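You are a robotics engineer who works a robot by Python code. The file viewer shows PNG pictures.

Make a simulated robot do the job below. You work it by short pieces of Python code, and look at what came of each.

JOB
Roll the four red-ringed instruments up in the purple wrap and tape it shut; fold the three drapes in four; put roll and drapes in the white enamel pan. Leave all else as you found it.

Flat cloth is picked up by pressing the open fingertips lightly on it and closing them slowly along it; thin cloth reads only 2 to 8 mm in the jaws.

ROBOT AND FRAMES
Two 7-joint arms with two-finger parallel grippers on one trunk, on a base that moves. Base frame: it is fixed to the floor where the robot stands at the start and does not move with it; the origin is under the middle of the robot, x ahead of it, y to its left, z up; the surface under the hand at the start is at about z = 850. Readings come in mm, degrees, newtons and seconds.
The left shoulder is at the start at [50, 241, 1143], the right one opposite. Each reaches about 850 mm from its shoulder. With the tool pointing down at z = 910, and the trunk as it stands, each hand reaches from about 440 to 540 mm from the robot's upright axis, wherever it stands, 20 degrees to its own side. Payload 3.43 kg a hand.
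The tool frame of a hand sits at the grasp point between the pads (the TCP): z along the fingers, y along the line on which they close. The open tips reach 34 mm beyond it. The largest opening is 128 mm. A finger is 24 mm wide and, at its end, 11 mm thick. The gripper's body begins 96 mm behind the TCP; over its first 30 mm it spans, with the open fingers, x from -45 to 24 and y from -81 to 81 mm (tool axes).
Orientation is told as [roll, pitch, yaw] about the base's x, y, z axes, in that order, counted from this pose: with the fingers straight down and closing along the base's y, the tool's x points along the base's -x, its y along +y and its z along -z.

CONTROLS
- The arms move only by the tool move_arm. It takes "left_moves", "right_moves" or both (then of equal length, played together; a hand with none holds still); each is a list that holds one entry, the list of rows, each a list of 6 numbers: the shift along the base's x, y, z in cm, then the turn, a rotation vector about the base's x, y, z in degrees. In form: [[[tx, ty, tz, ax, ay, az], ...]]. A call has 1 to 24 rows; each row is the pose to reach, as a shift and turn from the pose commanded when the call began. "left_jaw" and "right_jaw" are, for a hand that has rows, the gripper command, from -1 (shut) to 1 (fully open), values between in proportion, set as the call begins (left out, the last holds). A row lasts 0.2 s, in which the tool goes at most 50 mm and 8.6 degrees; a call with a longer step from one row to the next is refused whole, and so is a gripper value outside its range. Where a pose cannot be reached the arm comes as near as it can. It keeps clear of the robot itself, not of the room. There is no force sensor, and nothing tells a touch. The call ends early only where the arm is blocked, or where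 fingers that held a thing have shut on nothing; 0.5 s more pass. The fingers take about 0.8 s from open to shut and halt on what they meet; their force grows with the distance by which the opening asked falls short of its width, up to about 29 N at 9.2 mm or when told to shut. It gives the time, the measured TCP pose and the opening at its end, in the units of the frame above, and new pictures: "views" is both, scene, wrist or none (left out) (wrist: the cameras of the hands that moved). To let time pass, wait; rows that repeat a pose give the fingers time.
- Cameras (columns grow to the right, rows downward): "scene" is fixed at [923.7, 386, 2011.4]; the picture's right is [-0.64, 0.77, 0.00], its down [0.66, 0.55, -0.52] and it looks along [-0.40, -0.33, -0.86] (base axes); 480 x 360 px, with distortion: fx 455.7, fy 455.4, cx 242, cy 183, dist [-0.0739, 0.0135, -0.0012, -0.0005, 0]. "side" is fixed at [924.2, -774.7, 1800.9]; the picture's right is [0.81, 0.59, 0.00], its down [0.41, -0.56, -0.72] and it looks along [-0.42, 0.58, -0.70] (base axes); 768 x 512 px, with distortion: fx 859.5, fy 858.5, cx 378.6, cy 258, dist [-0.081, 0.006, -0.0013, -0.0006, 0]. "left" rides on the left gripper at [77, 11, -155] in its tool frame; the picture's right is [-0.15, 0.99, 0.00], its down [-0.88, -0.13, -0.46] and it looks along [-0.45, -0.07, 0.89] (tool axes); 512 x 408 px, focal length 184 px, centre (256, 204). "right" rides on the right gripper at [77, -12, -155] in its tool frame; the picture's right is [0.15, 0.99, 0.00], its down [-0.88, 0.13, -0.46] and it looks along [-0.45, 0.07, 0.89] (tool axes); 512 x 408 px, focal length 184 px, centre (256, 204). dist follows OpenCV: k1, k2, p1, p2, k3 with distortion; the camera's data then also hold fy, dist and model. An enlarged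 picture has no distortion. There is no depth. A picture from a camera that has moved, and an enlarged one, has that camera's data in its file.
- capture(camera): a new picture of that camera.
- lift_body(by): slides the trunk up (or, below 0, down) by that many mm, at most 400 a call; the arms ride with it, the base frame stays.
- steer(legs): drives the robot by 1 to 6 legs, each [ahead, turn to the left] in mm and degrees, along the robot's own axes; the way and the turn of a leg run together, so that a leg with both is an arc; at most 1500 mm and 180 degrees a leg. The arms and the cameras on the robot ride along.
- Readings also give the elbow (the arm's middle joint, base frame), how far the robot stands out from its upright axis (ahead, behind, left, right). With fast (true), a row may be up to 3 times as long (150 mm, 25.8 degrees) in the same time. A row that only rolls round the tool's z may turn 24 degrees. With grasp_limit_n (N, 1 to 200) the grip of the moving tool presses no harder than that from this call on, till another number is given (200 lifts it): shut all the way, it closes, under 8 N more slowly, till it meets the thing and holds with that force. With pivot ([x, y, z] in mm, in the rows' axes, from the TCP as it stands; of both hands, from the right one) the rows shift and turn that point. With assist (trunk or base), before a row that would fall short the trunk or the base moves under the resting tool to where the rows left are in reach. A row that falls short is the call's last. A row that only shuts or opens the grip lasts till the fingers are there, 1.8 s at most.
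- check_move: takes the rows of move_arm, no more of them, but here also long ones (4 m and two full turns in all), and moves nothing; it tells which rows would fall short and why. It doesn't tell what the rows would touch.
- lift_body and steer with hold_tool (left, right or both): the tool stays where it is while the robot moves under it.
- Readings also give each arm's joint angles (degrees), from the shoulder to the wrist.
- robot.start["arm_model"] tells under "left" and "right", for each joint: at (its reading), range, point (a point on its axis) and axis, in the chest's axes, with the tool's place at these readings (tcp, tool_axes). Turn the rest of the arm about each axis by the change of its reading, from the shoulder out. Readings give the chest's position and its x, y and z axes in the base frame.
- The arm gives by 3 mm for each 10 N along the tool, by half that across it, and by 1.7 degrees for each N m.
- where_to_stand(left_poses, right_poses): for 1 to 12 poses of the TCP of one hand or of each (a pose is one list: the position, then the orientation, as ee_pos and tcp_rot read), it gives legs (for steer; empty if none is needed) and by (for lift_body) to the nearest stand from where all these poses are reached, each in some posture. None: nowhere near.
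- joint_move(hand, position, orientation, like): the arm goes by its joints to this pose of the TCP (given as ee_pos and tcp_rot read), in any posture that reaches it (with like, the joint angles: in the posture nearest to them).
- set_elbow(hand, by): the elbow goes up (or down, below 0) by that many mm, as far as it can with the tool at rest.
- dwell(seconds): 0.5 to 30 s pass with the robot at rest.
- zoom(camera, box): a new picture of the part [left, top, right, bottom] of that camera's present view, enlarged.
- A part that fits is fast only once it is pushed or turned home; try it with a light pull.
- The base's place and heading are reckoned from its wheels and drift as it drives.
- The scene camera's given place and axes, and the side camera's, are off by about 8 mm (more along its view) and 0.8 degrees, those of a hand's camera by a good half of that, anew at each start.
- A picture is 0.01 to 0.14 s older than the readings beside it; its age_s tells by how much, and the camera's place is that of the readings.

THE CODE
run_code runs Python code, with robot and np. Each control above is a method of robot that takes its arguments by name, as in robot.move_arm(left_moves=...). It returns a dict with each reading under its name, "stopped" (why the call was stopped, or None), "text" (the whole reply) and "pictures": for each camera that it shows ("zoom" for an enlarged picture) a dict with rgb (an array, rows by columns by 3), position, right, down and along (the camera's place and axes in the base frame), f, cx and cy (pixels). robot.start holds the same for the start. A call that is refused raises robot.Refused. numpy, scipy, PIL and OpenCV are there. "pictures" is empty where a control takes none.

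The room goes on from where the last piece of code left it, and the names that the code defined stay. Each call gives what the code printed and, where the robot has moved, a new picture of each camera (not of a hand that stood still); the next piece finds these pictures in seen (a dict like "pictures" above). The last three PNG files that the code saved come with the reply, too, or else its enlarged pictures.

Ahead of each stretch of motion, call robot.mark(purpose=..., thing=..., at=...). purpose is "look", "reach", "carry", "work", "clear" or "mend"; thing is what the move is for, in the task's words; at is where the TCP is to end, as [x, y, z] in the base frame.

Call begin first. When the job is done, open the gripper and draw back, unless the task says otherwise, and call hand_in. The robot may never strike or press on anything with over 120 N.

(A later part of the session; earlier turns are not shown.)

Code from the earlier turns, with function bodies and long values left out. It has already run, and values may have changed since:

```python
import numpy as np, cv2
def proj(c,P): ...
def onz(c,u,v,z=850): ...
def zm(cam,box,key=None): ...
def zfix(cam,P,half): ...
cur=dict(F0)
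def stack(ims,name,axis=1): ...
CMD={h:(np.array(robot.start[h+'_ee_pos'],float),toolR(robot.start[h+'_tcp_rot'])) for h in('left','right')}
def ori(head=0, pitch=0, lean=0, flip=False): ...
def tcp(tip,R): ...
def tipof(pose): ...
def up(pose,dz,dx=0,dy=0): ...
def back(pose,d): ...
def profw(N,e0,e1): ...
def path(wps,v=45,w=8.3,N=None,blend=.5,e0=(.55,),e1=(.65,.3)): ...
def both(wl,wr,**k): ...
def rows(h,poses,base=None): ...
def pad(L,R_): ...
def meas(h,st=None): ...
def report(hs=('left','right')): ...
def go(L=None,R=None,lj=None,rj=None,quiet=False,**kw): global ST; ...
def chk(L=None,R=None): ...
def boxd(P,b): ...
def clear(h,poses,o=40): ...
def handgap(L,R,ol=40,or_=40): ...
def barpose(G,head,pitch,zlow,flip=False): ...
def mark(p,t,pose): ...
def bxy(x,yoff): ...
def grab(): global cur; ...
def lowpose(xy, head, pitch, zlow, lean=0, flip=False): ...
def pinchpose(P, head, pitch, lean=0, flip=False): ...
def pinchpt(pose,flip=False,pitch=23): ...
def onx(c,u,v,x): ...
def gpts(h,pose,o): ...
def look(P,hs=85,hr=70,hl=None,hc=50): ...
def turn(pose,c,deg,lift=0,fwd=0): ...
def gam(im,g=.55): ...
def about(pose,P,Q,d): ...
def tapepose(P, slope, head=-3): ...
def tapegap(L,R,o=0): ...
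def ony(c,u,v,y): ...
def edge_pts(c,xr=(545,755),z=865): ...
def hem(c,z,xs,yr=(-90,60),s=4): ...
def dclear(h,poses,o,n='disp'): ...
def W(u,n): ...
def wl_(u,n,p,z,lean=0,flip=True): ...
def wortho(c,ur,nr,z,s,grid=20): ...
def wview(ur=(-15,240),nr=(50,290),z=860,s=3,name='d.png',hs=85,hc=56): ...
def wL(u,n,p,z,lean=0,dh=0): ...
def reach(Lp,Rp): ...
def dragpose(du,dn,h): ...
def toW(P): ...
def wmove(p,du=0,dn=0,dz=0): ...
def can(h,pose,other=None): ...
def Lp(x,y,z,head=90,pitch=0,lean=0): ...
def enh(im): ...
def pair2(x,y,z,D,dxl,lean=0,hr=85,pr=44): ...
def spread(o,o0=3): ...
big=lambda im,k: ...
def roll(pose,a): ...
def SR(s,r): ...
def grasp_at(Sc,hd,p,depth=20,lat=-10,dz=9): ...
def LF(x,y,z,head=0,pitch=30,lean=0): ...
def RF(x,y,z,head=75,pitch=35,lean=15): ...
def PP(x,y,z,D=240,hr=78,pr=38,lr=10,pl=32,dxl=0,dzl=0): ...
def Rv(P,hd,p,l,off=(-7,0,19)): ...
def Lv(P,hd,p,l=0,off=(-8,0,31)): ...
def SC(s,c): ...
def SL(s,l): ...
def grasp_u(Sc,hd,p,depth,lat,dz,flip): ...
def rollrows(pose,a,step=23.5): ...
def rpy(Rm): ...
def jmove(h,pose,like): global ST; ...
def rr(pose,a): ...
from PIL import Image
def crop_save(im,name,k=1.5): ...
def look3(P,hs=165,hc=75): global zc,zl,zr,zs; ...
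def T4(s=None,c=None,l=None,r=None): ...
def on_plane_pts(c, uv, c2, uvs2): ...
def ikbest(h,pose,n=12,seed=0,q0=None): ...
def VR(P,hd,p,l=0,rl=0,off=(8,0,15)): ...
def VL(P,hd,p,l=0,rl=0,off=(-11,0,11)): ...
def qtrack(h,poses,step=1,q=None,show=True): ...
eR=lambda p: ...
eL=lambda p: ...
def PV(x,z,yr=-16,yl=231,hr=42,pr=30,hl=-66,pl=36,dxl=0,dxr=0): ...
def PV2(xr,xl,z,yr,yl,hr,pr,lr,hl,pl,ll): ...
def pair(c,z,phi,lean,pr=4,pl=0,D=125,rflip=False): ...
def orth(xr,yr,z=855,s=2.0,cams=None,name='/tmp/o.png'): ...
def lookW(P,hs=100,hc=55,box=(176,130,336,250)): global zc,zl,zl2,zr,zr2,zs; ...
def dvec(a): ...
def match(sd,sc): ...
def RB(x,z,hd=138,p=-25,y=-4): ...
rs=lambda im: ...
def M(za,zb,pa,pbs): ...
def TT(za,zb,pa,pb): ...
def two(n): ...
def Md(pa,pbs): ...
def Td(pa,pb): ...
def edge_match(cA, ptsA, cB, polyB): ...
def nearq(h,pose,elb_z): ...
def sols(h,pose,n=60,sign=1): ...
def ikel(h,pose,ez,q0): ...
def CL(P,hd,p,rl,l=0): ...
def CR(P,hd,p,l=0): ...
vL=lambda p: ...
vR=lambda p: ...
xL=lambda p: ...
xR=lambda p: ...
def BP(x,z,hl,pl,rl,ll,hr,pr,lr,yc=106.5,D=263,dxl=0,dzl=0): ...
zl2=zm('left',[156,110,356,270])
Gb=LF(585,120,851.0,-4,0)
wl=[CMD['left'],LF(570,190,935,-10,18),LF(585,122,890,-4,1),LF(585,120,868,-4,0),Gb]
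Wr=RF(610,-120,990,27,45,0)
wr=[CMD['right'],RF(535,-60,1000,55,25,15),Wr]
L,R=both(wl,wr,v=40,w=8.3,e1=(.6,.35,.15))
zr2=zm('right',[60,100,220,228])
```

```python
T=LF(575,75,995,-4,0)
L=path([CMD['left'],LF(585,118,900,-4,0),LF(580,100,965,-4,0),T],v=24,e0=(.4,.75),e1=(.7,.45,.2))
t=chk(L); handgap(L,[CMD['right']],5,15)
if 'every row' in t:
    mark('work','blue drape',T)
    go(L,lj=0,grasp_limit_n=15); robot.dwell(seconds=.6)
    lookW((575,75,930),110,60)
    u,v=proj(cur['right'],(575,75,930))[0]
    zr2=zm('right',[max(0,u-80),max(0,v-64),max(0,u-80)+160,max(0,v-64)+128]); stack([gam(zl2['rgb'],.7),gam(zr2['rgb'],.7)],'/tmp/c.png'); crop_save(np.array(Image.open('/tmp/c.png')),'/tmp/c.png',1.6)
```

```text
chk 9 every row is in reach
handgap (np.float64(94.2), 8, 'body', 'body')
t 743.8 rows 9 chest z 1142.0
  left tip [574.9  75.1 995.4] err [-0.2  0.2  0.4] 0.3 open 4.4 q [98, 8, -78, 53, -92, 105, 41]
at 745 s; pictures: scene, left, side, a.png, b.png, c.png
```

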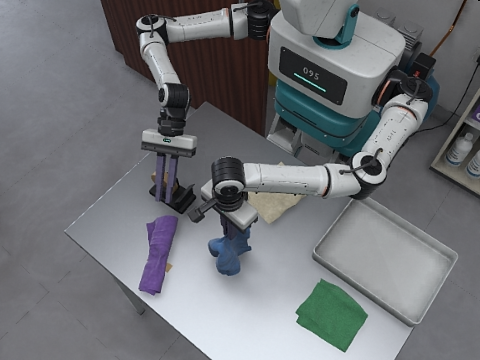

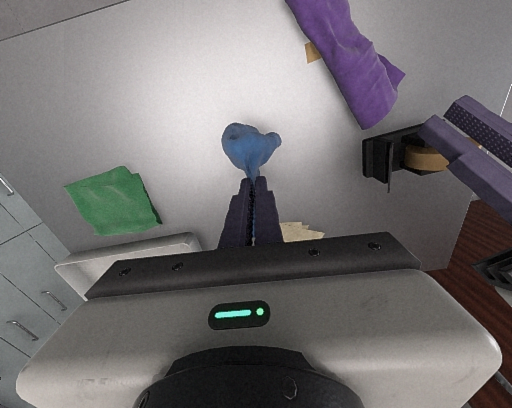

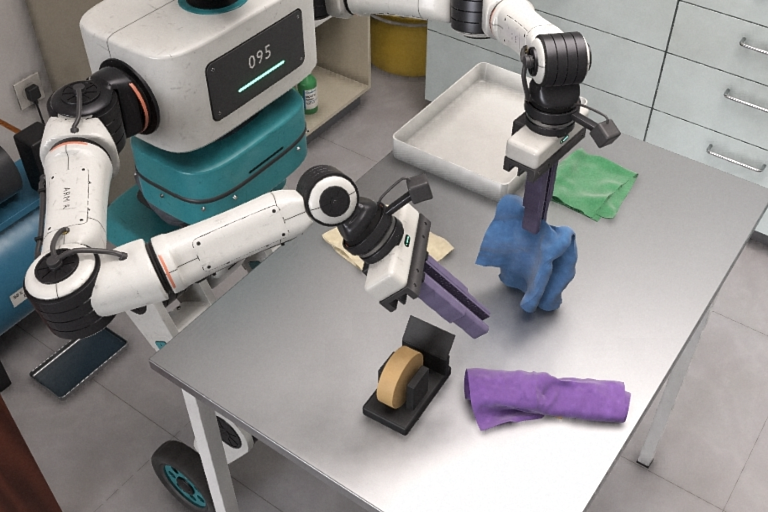

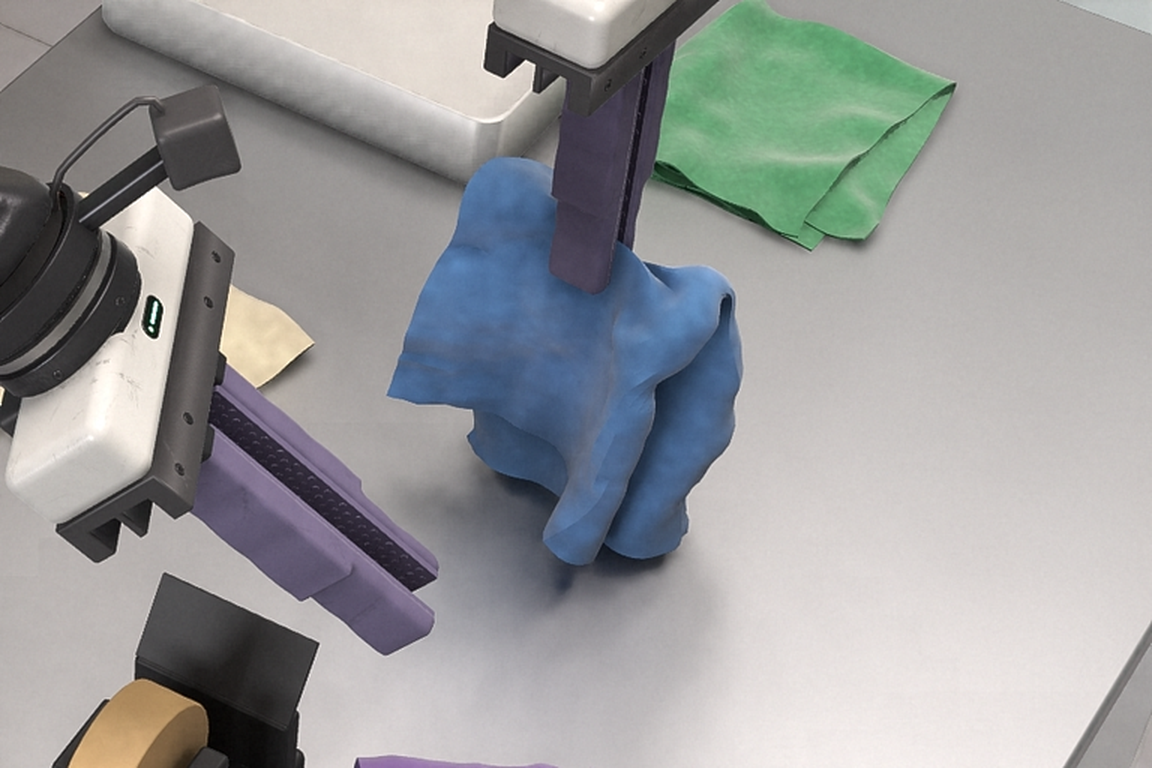

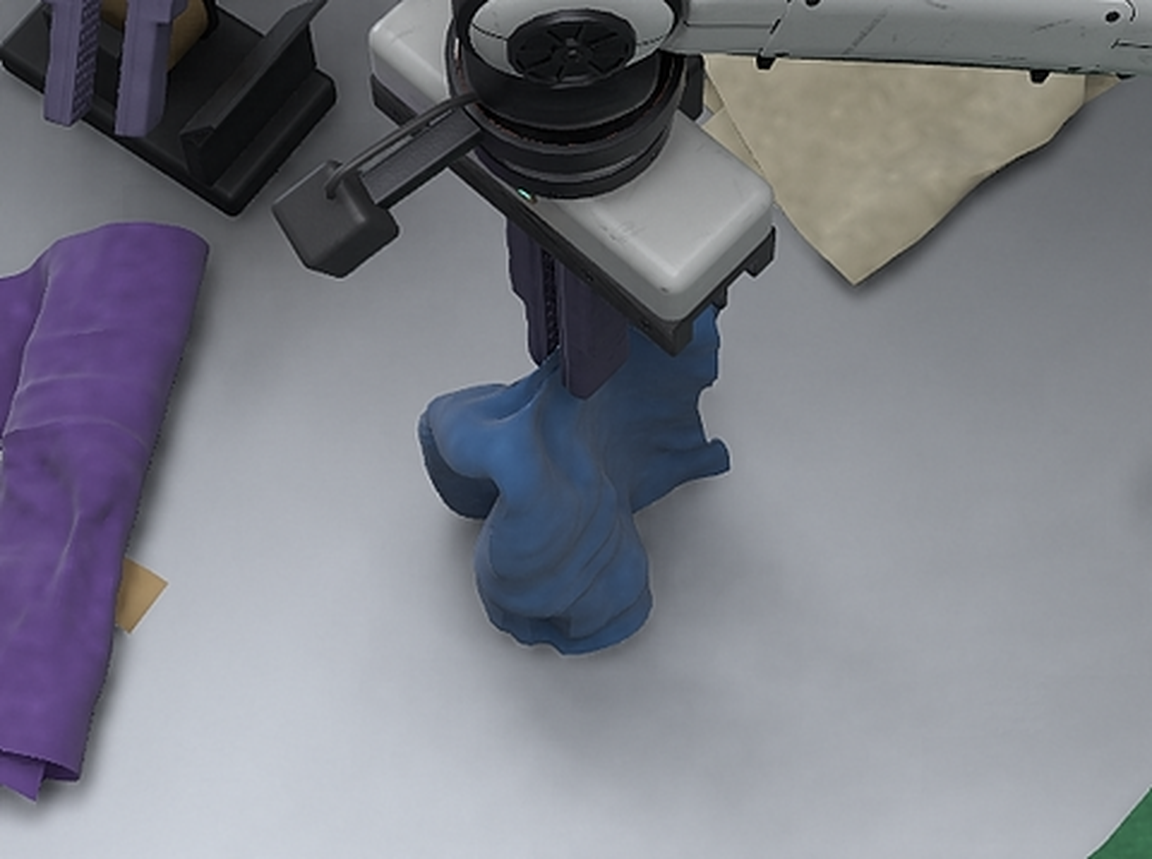

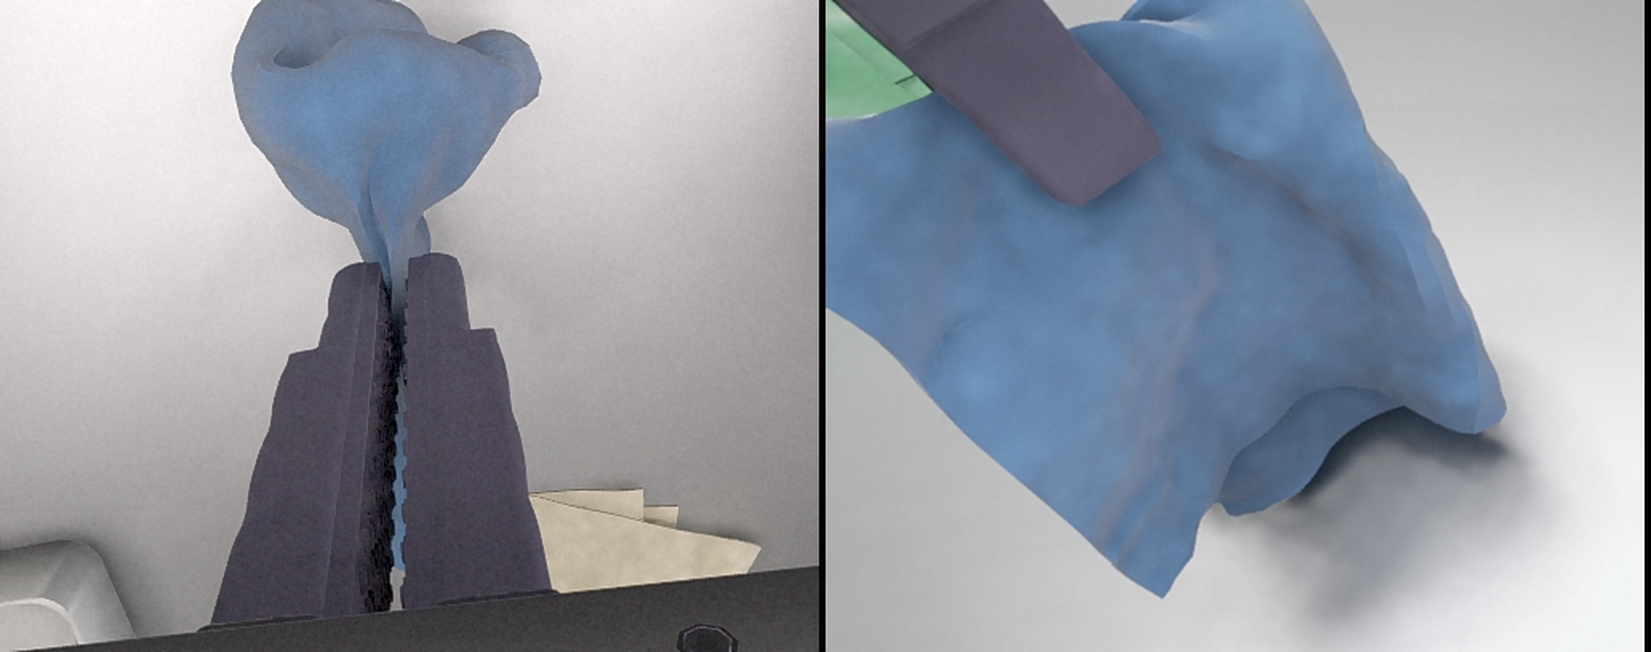

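```python
zs2=zfix('side',(578,78,925),68); crop_save(gam(zs2['rgb'],.7),'/tmp/a.png',1.5)
zc2=zfix('scene',(578,78,925),40); crop_save(gam(zc2['rgb'],.6),'/tmp/b.png',2.4)
crop_save(gam(cur['right']['rgb'],.8),'/tmp/c.png',2)
zr2=zm('right',[0,20,200,180]); crop_save(gam(zr2['rgb'],.7),'/tmp/c.png',2)
```

```text
at 745 s; pictures: a.png, b.png, c.png
```

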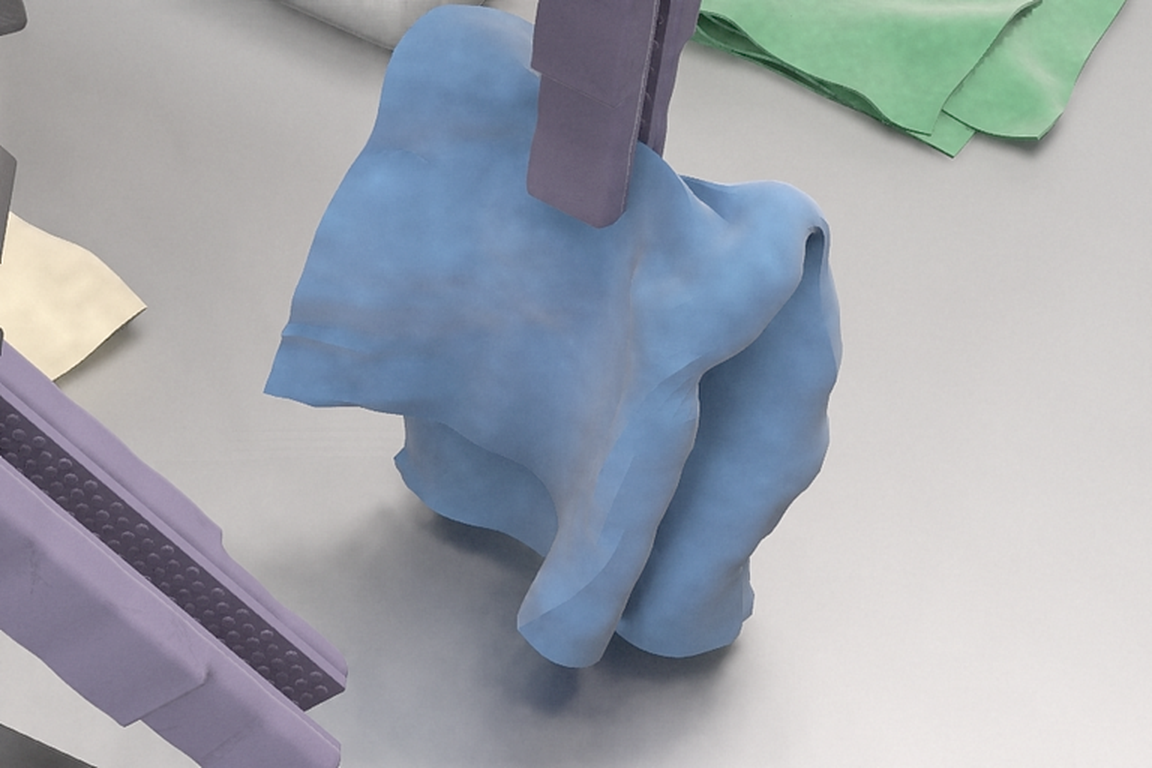

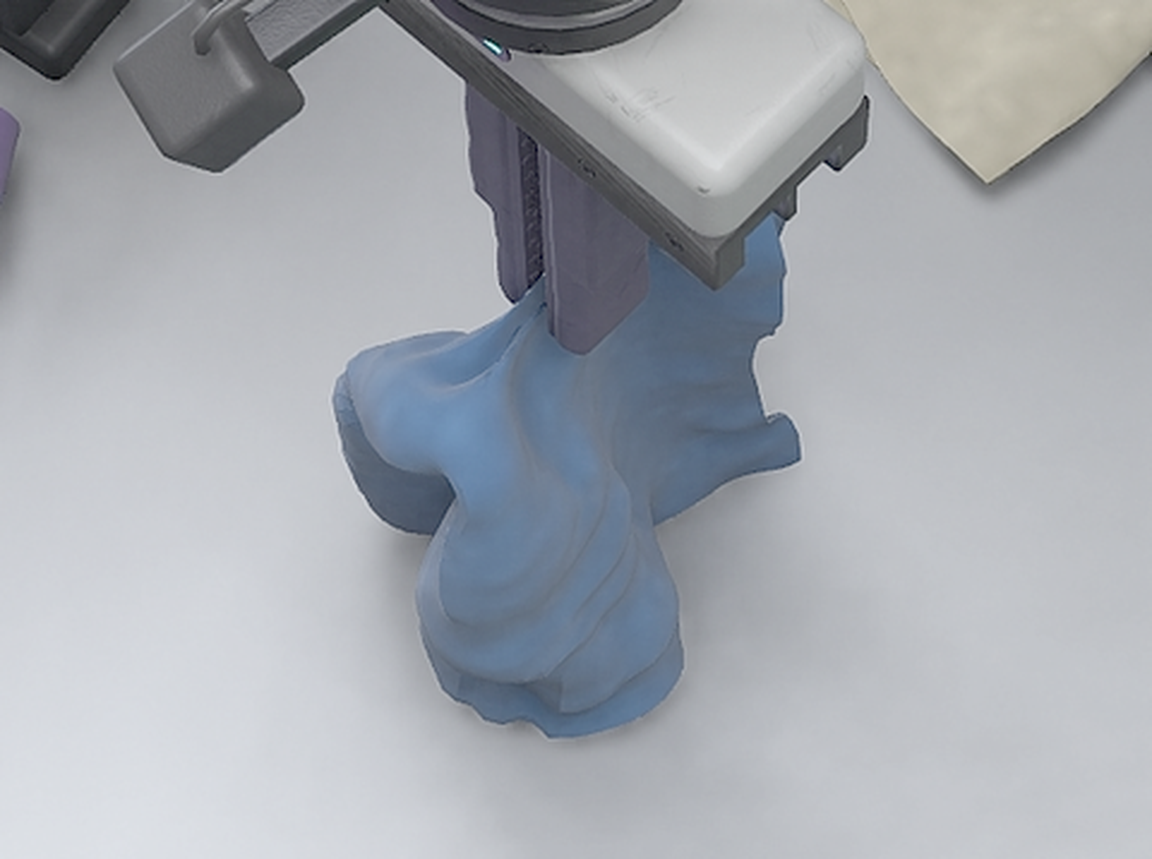

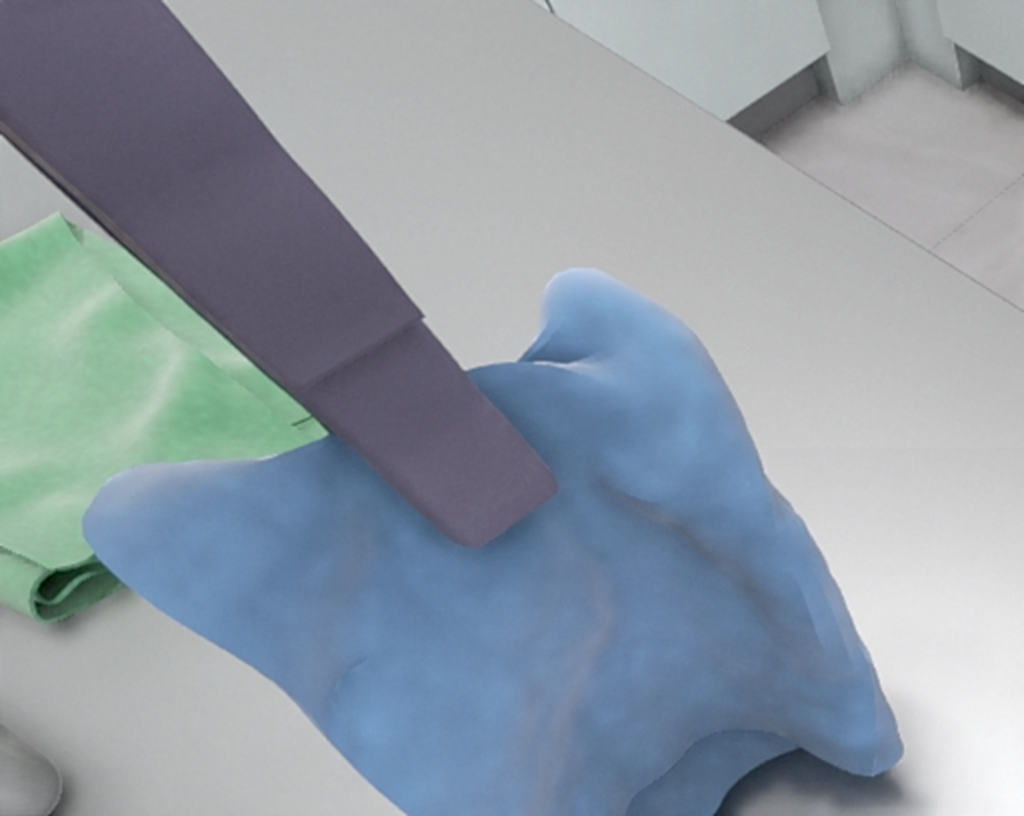

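```python
zl3=zm('left',[206,105,306,185]); crop_save(gam(zl3['rgb'],.6),'/tmp/c.png',2)
zr3=zm('right',[60,100,220,228]); crop_save(gam(zr3['rgb'],.7),'/tmp/b.png',2)
print('left lobe hem'); edge_match(zc2,np.array([(440,690),(490,722),(555,737),(620,732),(665,705),(683,665)])/2.4,zs2,np.array([(615,630),(640,650),(680,657),(720,652),(740,638),(752,600),(750,565),(790,505),(825,460),(835,380)])/1.5)
print('right lobe'); edge_match(zc2,np.array([(335,400),(345,460),(380,515),(430,533)])/2.4,zs2,np.array([(518,625),(540,655),(580,667),(605,650),(650,530),(695,430),(700,375),(760,325),(800,270)])/1.5)
for z in (860,880,900,930,960): print(z,onz(zc2,800/2.4,455/2.4,z).round(),onz(zs2,395/1.5,460/1.5,z).round(),onz(zs2,265/1.5,393/1.5,z).round())
```

```text
left lobe hem
[183. 288.] [([633.3, 76.2, 861.8], 0.0), ([635.1, 78.1, 868.8], 0.0)] min 0.0
[204. 301.] [([628.3, 87.4, 847.1], 0.0), ([631.2, 90.4, 858.6], 0.0)] min 0.0
[231. 307.] [([616.0, 97.7, 827.2], 0.1), ([634.7, 115.4, 899.7], 0.0)] min 0.0
[258. 305.] [([600.7, 106.1, 811.6], 0.0), ([627.9, 130.0, 913.8], 0.0)] min 0.0
[277. 294.] [([587.6, 110.1, 809.1], 0.5), ([587.6, 110.1, 809.1], 0.5)] min 0.5
[285. 277.] [] min 6.0
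right lobe
[140. 167.] [([600.7, 16.8, 896.2], 0.1), ([627.1, 47.3, 988.2], 0.0)] min 0.0
[144. 192.] [([608.0, 25.3, 884.1], 0.0), ([619.1, 38.1, 924.3], 0.0)] min 0.0
[158. 215.] [([611.6, 39.3, 876.7], 0.0), ([613.2, 41.1, 882.7], 0.0)] min 0.0
[179. 222.] [([602.8, 47.1, 859.9], 0.1), ([610.4, 55.2, 887.4], 0.1)] min 0.1
860 [528. 107. 860.] [526.  86. 860.] [483.  88. 860.]
880 [535. 112. 880.] [534.  67. 880.] [492.  69. 880.]
900 [542. 117. 900.] [543.  49. 900.] [502.  51. 900.]
930 [552. 124. 930.] [555.  22. 930.] [516.  23. 930.]
960 [562. 131. 960.] [568.  -6. 960.] [530.  -4. 960.]
at 745 s; pictures: c.png, b.png
```

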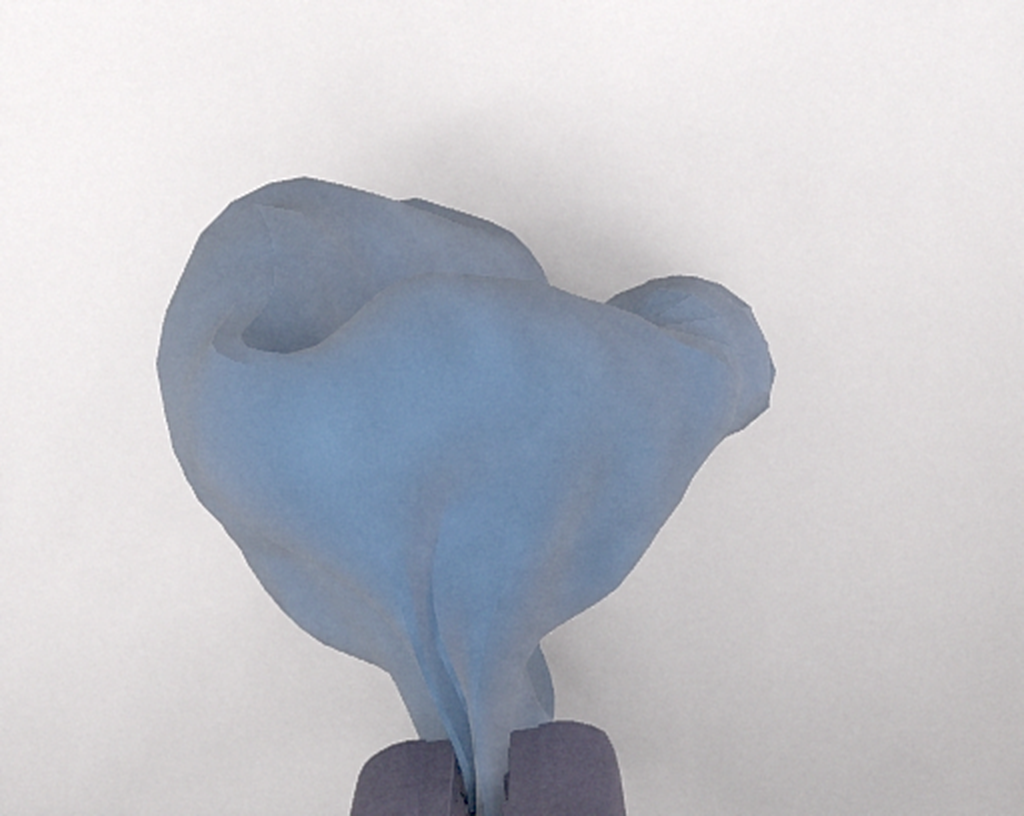

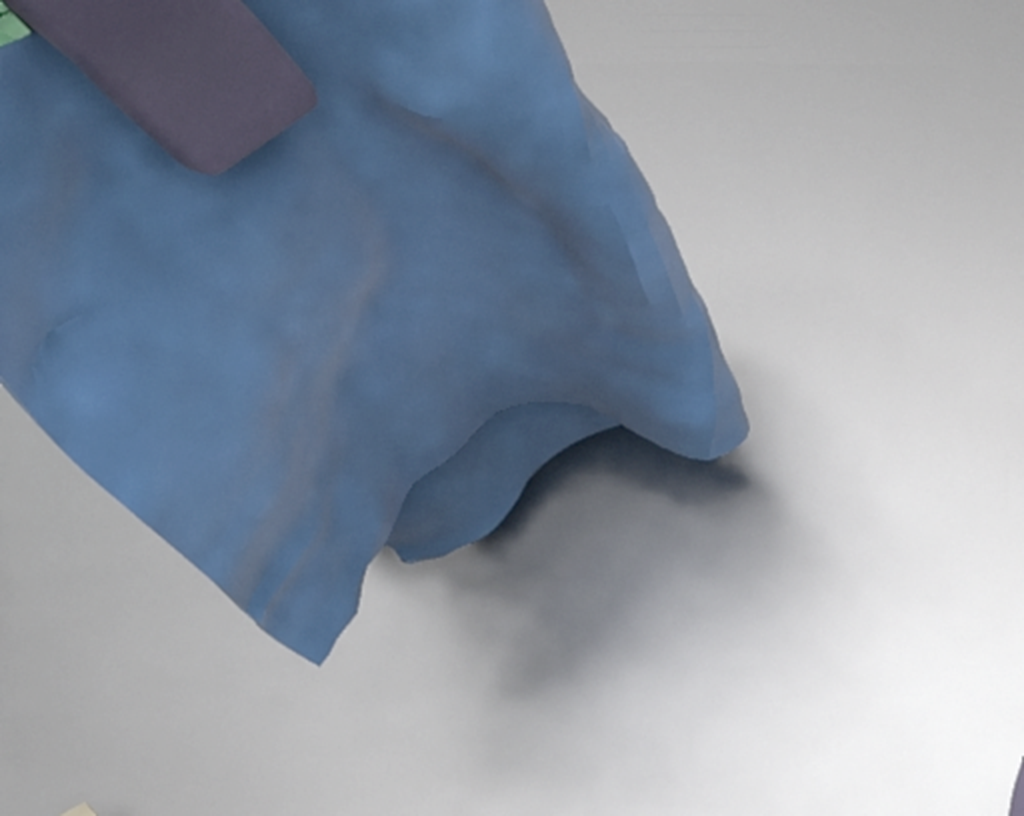

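```python
T2=LF(590,78,1015,56,8,8)
L=path([CMD['left'],up(CMD['left'],14),T2],v=20,w=7,e0=(.4,.75),e1=(.7,.45,.2))
t=chk(L); handgap(L,[CMD['right']],5,15)
if 'every row' in t:
    go(L); robot.dwell(seconds=.6)
    lookW((588,78,945),75,45)
    u,v=proj(cur['right'],(585,78,945))[0]
    zr3=zm('right',[max(0,u-90),max(0,v-72),max(0,u-90)+180,max(0,v-72)+144]); crop_save(gam(zr3['rgb'],.6),'/tmp/c.png',2)
```

```text
chk 12 every row is in reach
handgap (np.float64(96.6), 0, 'body', 'body')
t 747.9 rows 12 chest z 1142.0
  left tip [ 589.9   78.5 1015.2] err [-0.2  0.6  0.2] 0.2 open 4.1 q [99, 12, -78, 65, -98, 101, 108]
at 749 s; pictures: scene, left, side, a.png, b.png, c.png
```

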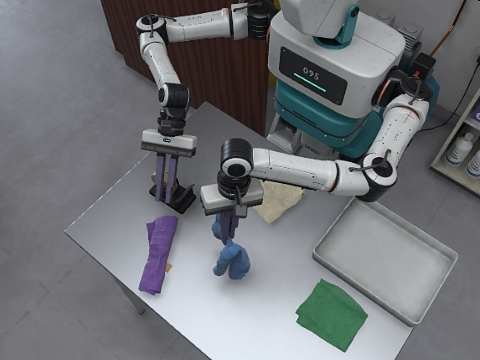

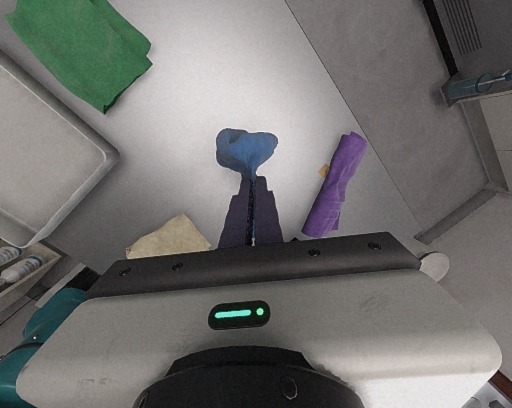

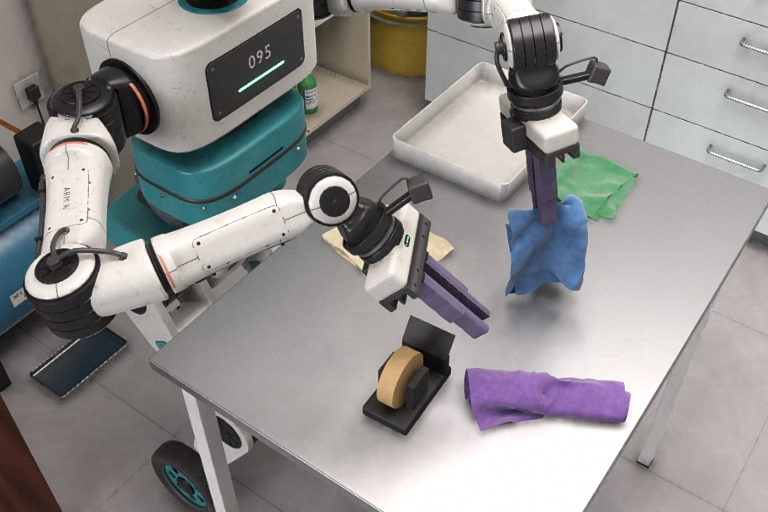

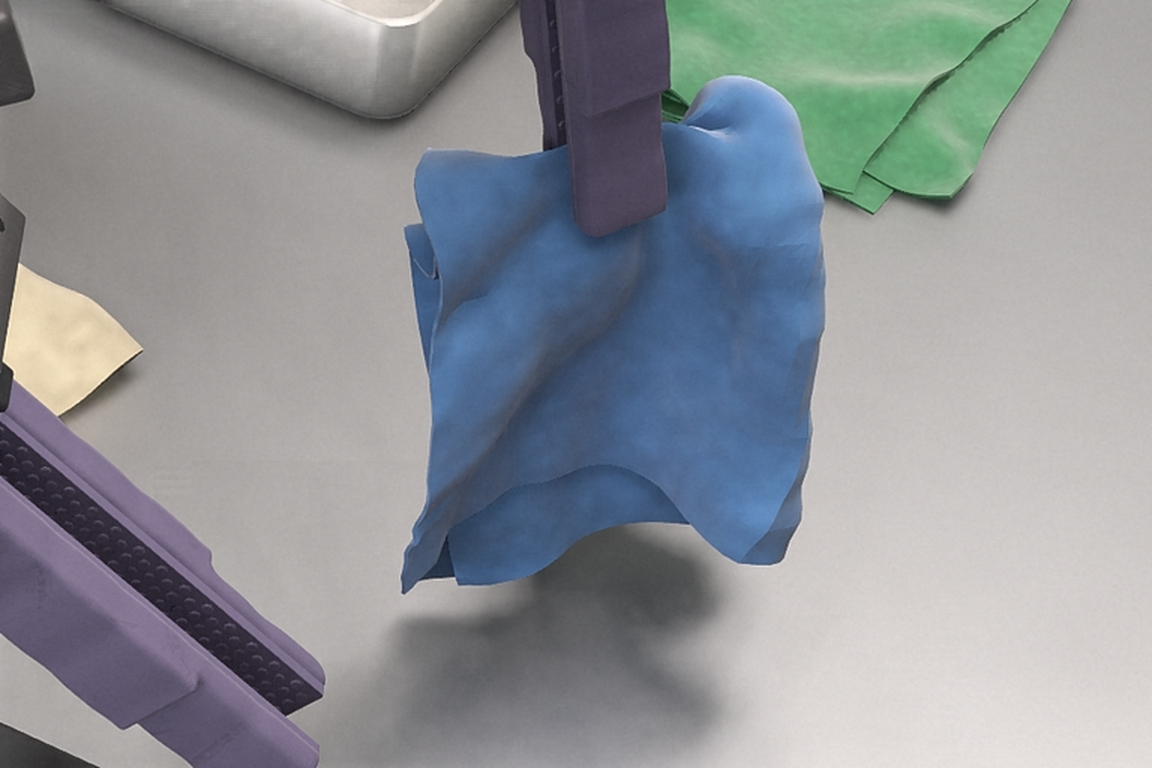

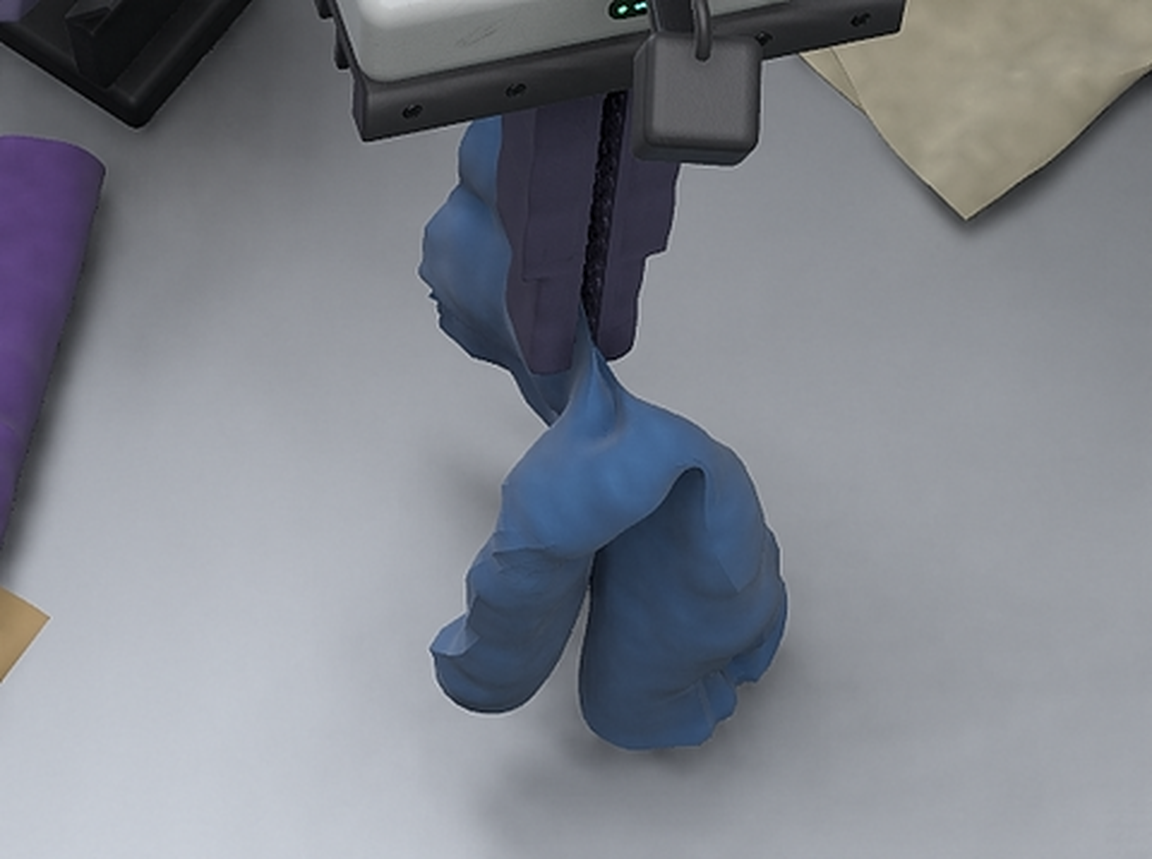

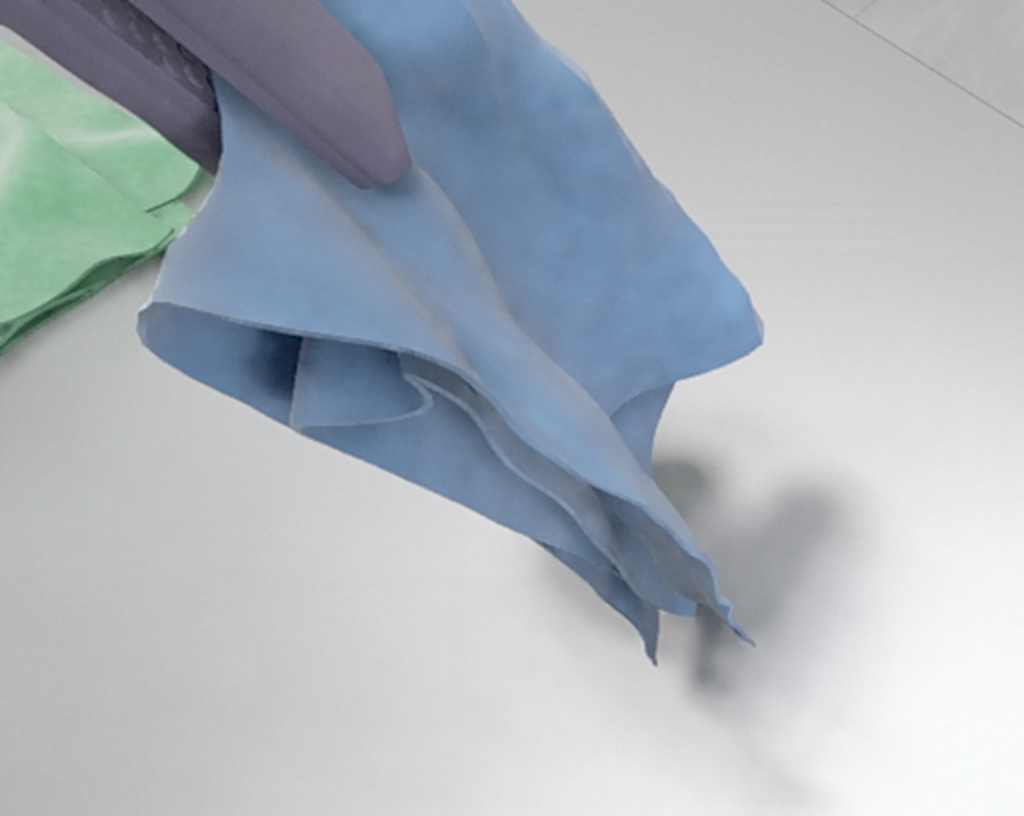

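```python
def lay(h,p0,hd_drag,prof,flip=True):
    d=np.array([np.cos(np.radians(hd_drag)),np.sin(np.radians(hd_drag))]); p0=np.array(p0,float)
    return [tcp((*(p0+s*d),z),ori(hd_drag-90,pt,ln,flip)) for s,z,ln,pt in prof]
K=lay('left',(590,78),141,[(32,994,14,7),(80,966,22,5),(125,920,31,2),(160,868,38,0)])
L=path([CMD['left']]+K,v=22,w=5,e0=(.55,),e1=(.7,.45,.2))
chk(L); qtrack('left',L,3); clear('left',L,22); print(tipof(L[-1]).round())
```

```text
chk 13 every row is in reach
   [98, 16, -77, 72, -98, 100, 109] 0.0 0.0 [350.0, 309.0, 1187.0]
   [90, 34, -74, 98, -100, 91, 114] 0.0 0.0 [316.0, 401.0, 1150.0]
   [81, 51, -73, 117, -105, 79, 117] 0.0 0.0 [260.0, 469.0, 1117.0]
   [70, 65, -74, 127, -113, 61, 115] 0.0 0.0 [191.0, 514.0, 1098.0]
   [65, 71, -76, 130, -117, 52, 114] 0.1 0.0 [161.0, 527.0, 1096.0]
   [65, 71, -76, 130, -117, 52, 114] 0.1 0.0 [161.0, 527.0, 1096.0]
left clear {'fing-table': (4.2, 12), 'fing-pan': (10.5, 12), 'body-pan': (20.4, 12)}
[466. 179. 868.]
at 749 s; pictures: scene, side
```

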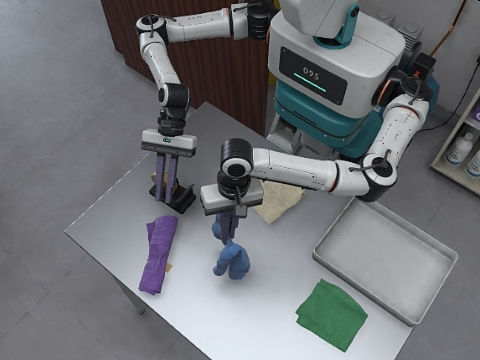

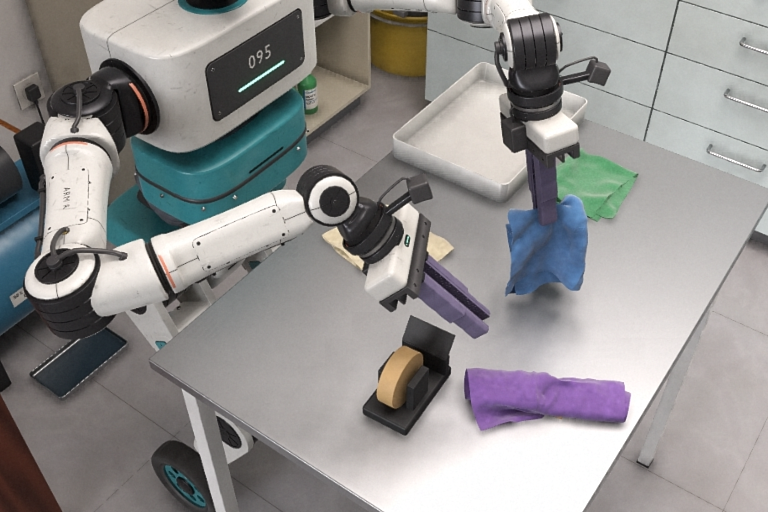

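```python
mark('work','blue drape',L[-1])
go(L)
look3((520,135,865),120,60)
```

```text
t 751.9 rows 13 chest z 1142.0
  left tip [465.8 179.2 867.8] err [ 0.2  0.4 -0.1] 0.2 open 4.1 q [64, 70, -74, 130, -117, 53, 114]
at 752 s; pictures: scene, left, side, a.png, b.png, c.png
```

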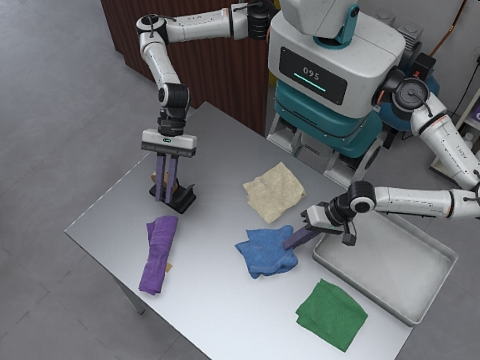

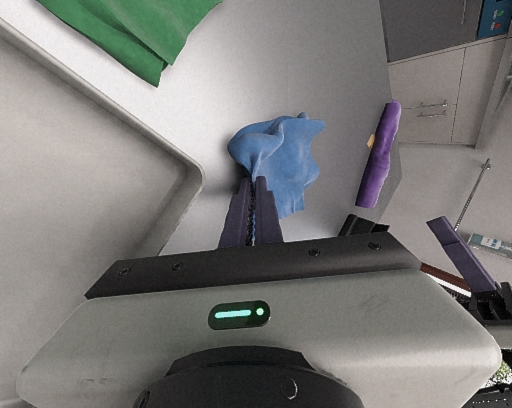

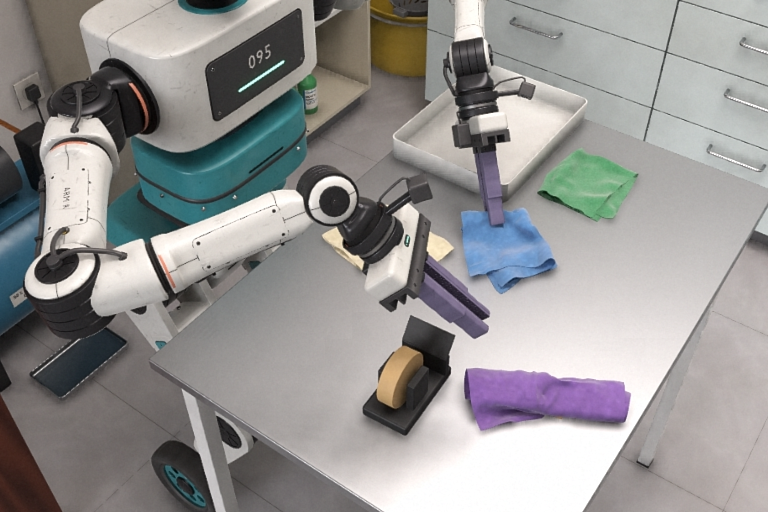

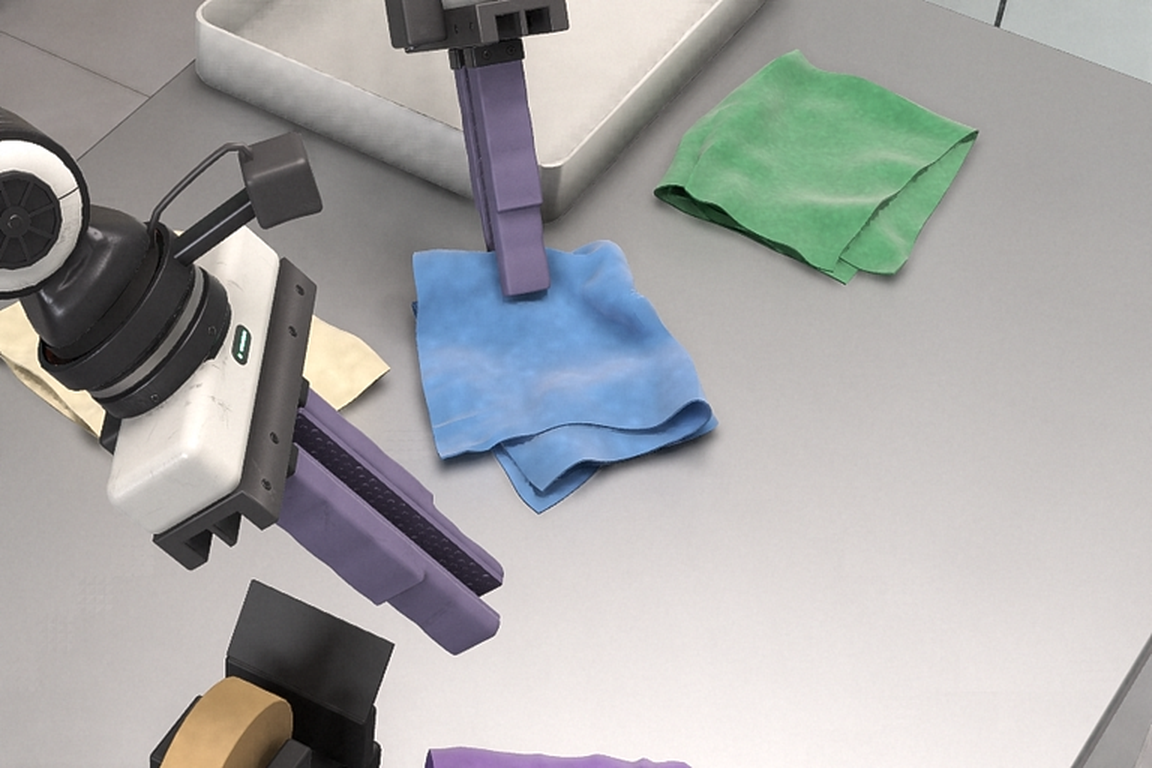

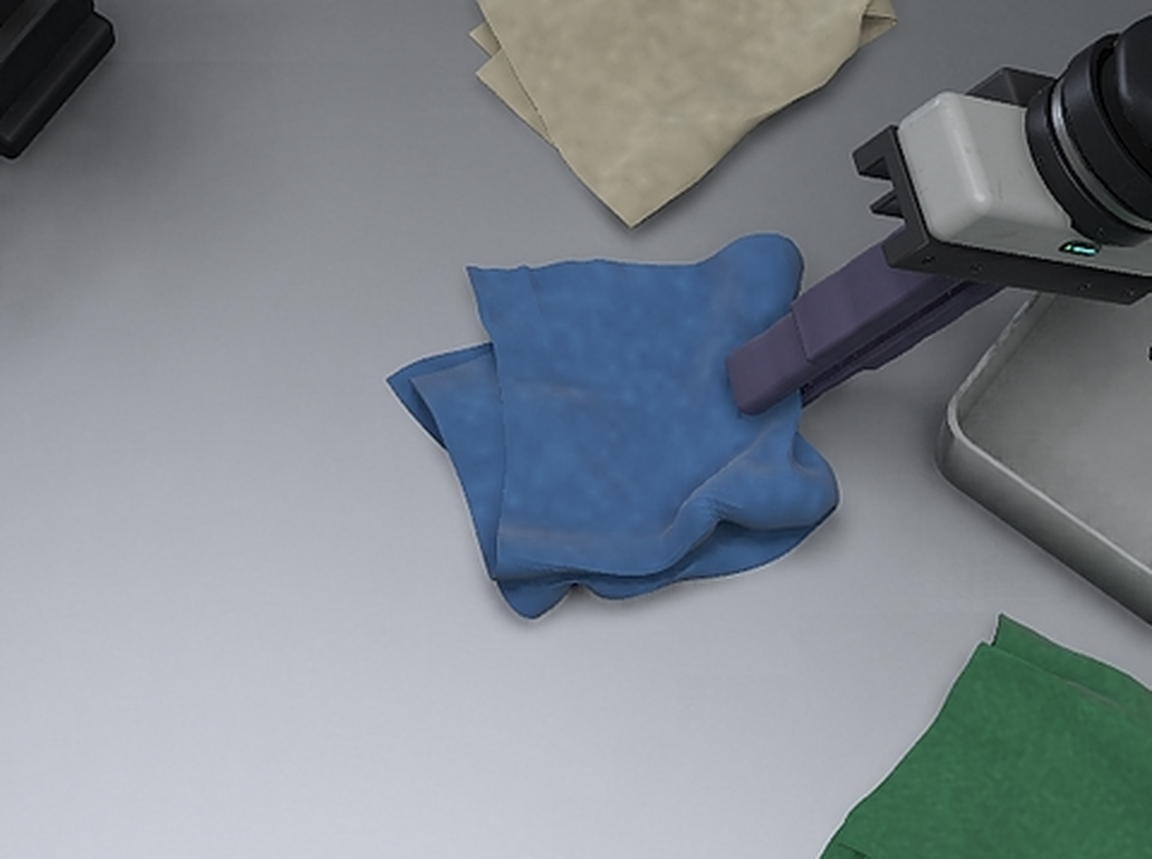

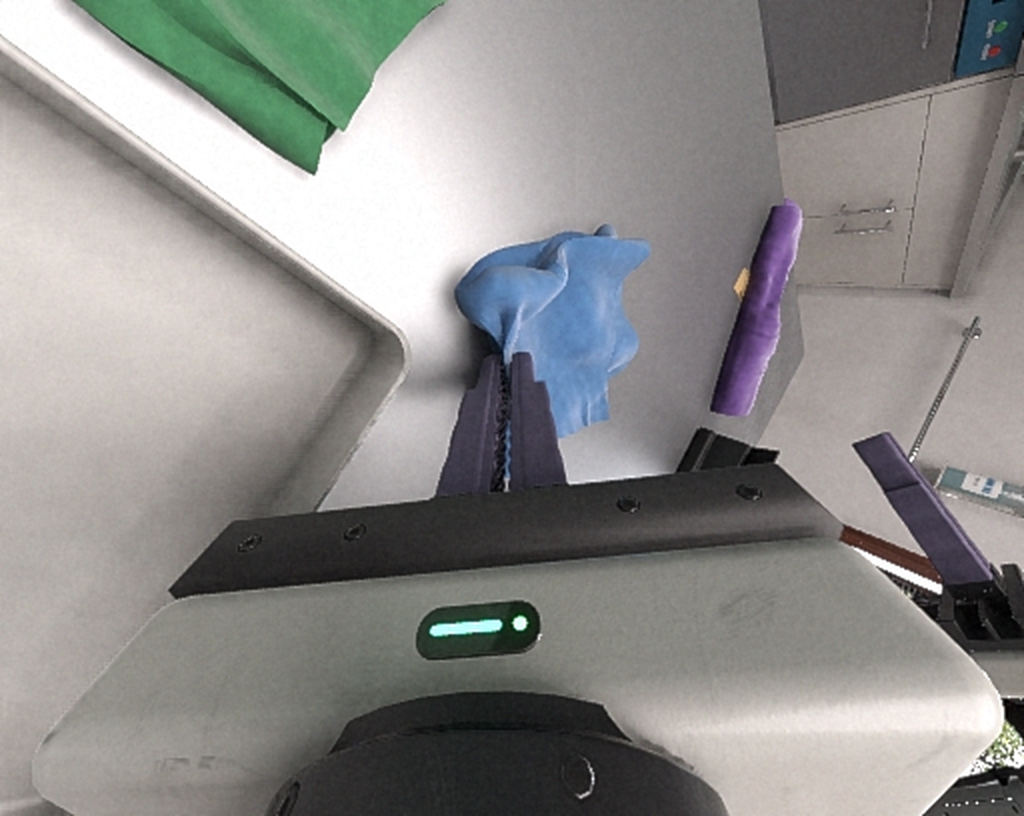

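```python
l=CMD['left']
Hv=LF(385,150,965,20,0,12)
Lw=[l,l]+path([l,back(l,42),Hv],v=30,w=7)
t=chk(Lw); clear('left',Lw,20); qtrack('left',Lw,100)
if 'every row' in t:
    mark('clear','blue drape',Hv)
    go(Lw,lj=20)
    look3((430,110,860),190,95)
    orth((220,620),(-70,260),z=856,s=2.2)
```

```text
chk 11 every row is in reach
left clear {'fing-table': (4.8, 1), 'fing-pan': (11.3, 2), 'body-pan': (20.4, 0)}
   [64, 71, -74, 130, -117, 53, 114] 0.0 0.0 [161.0, 527.0, 1093.0]
   [87, 51, -69, 122, -82, 95, 92] 0.1 0.0 [260.0, 470.0, 1139.0]
t 755.0 rows 11 chest z 1138.5
  left tip [385.  150.4 965. ] err [-0.1  0.6 -0.1] 0.3 open 20.4 q [89, 51, -71, 122, -80, 94, 92]
at 755 s; pictures: scene, left, side, b.png, c.png, o.png
```

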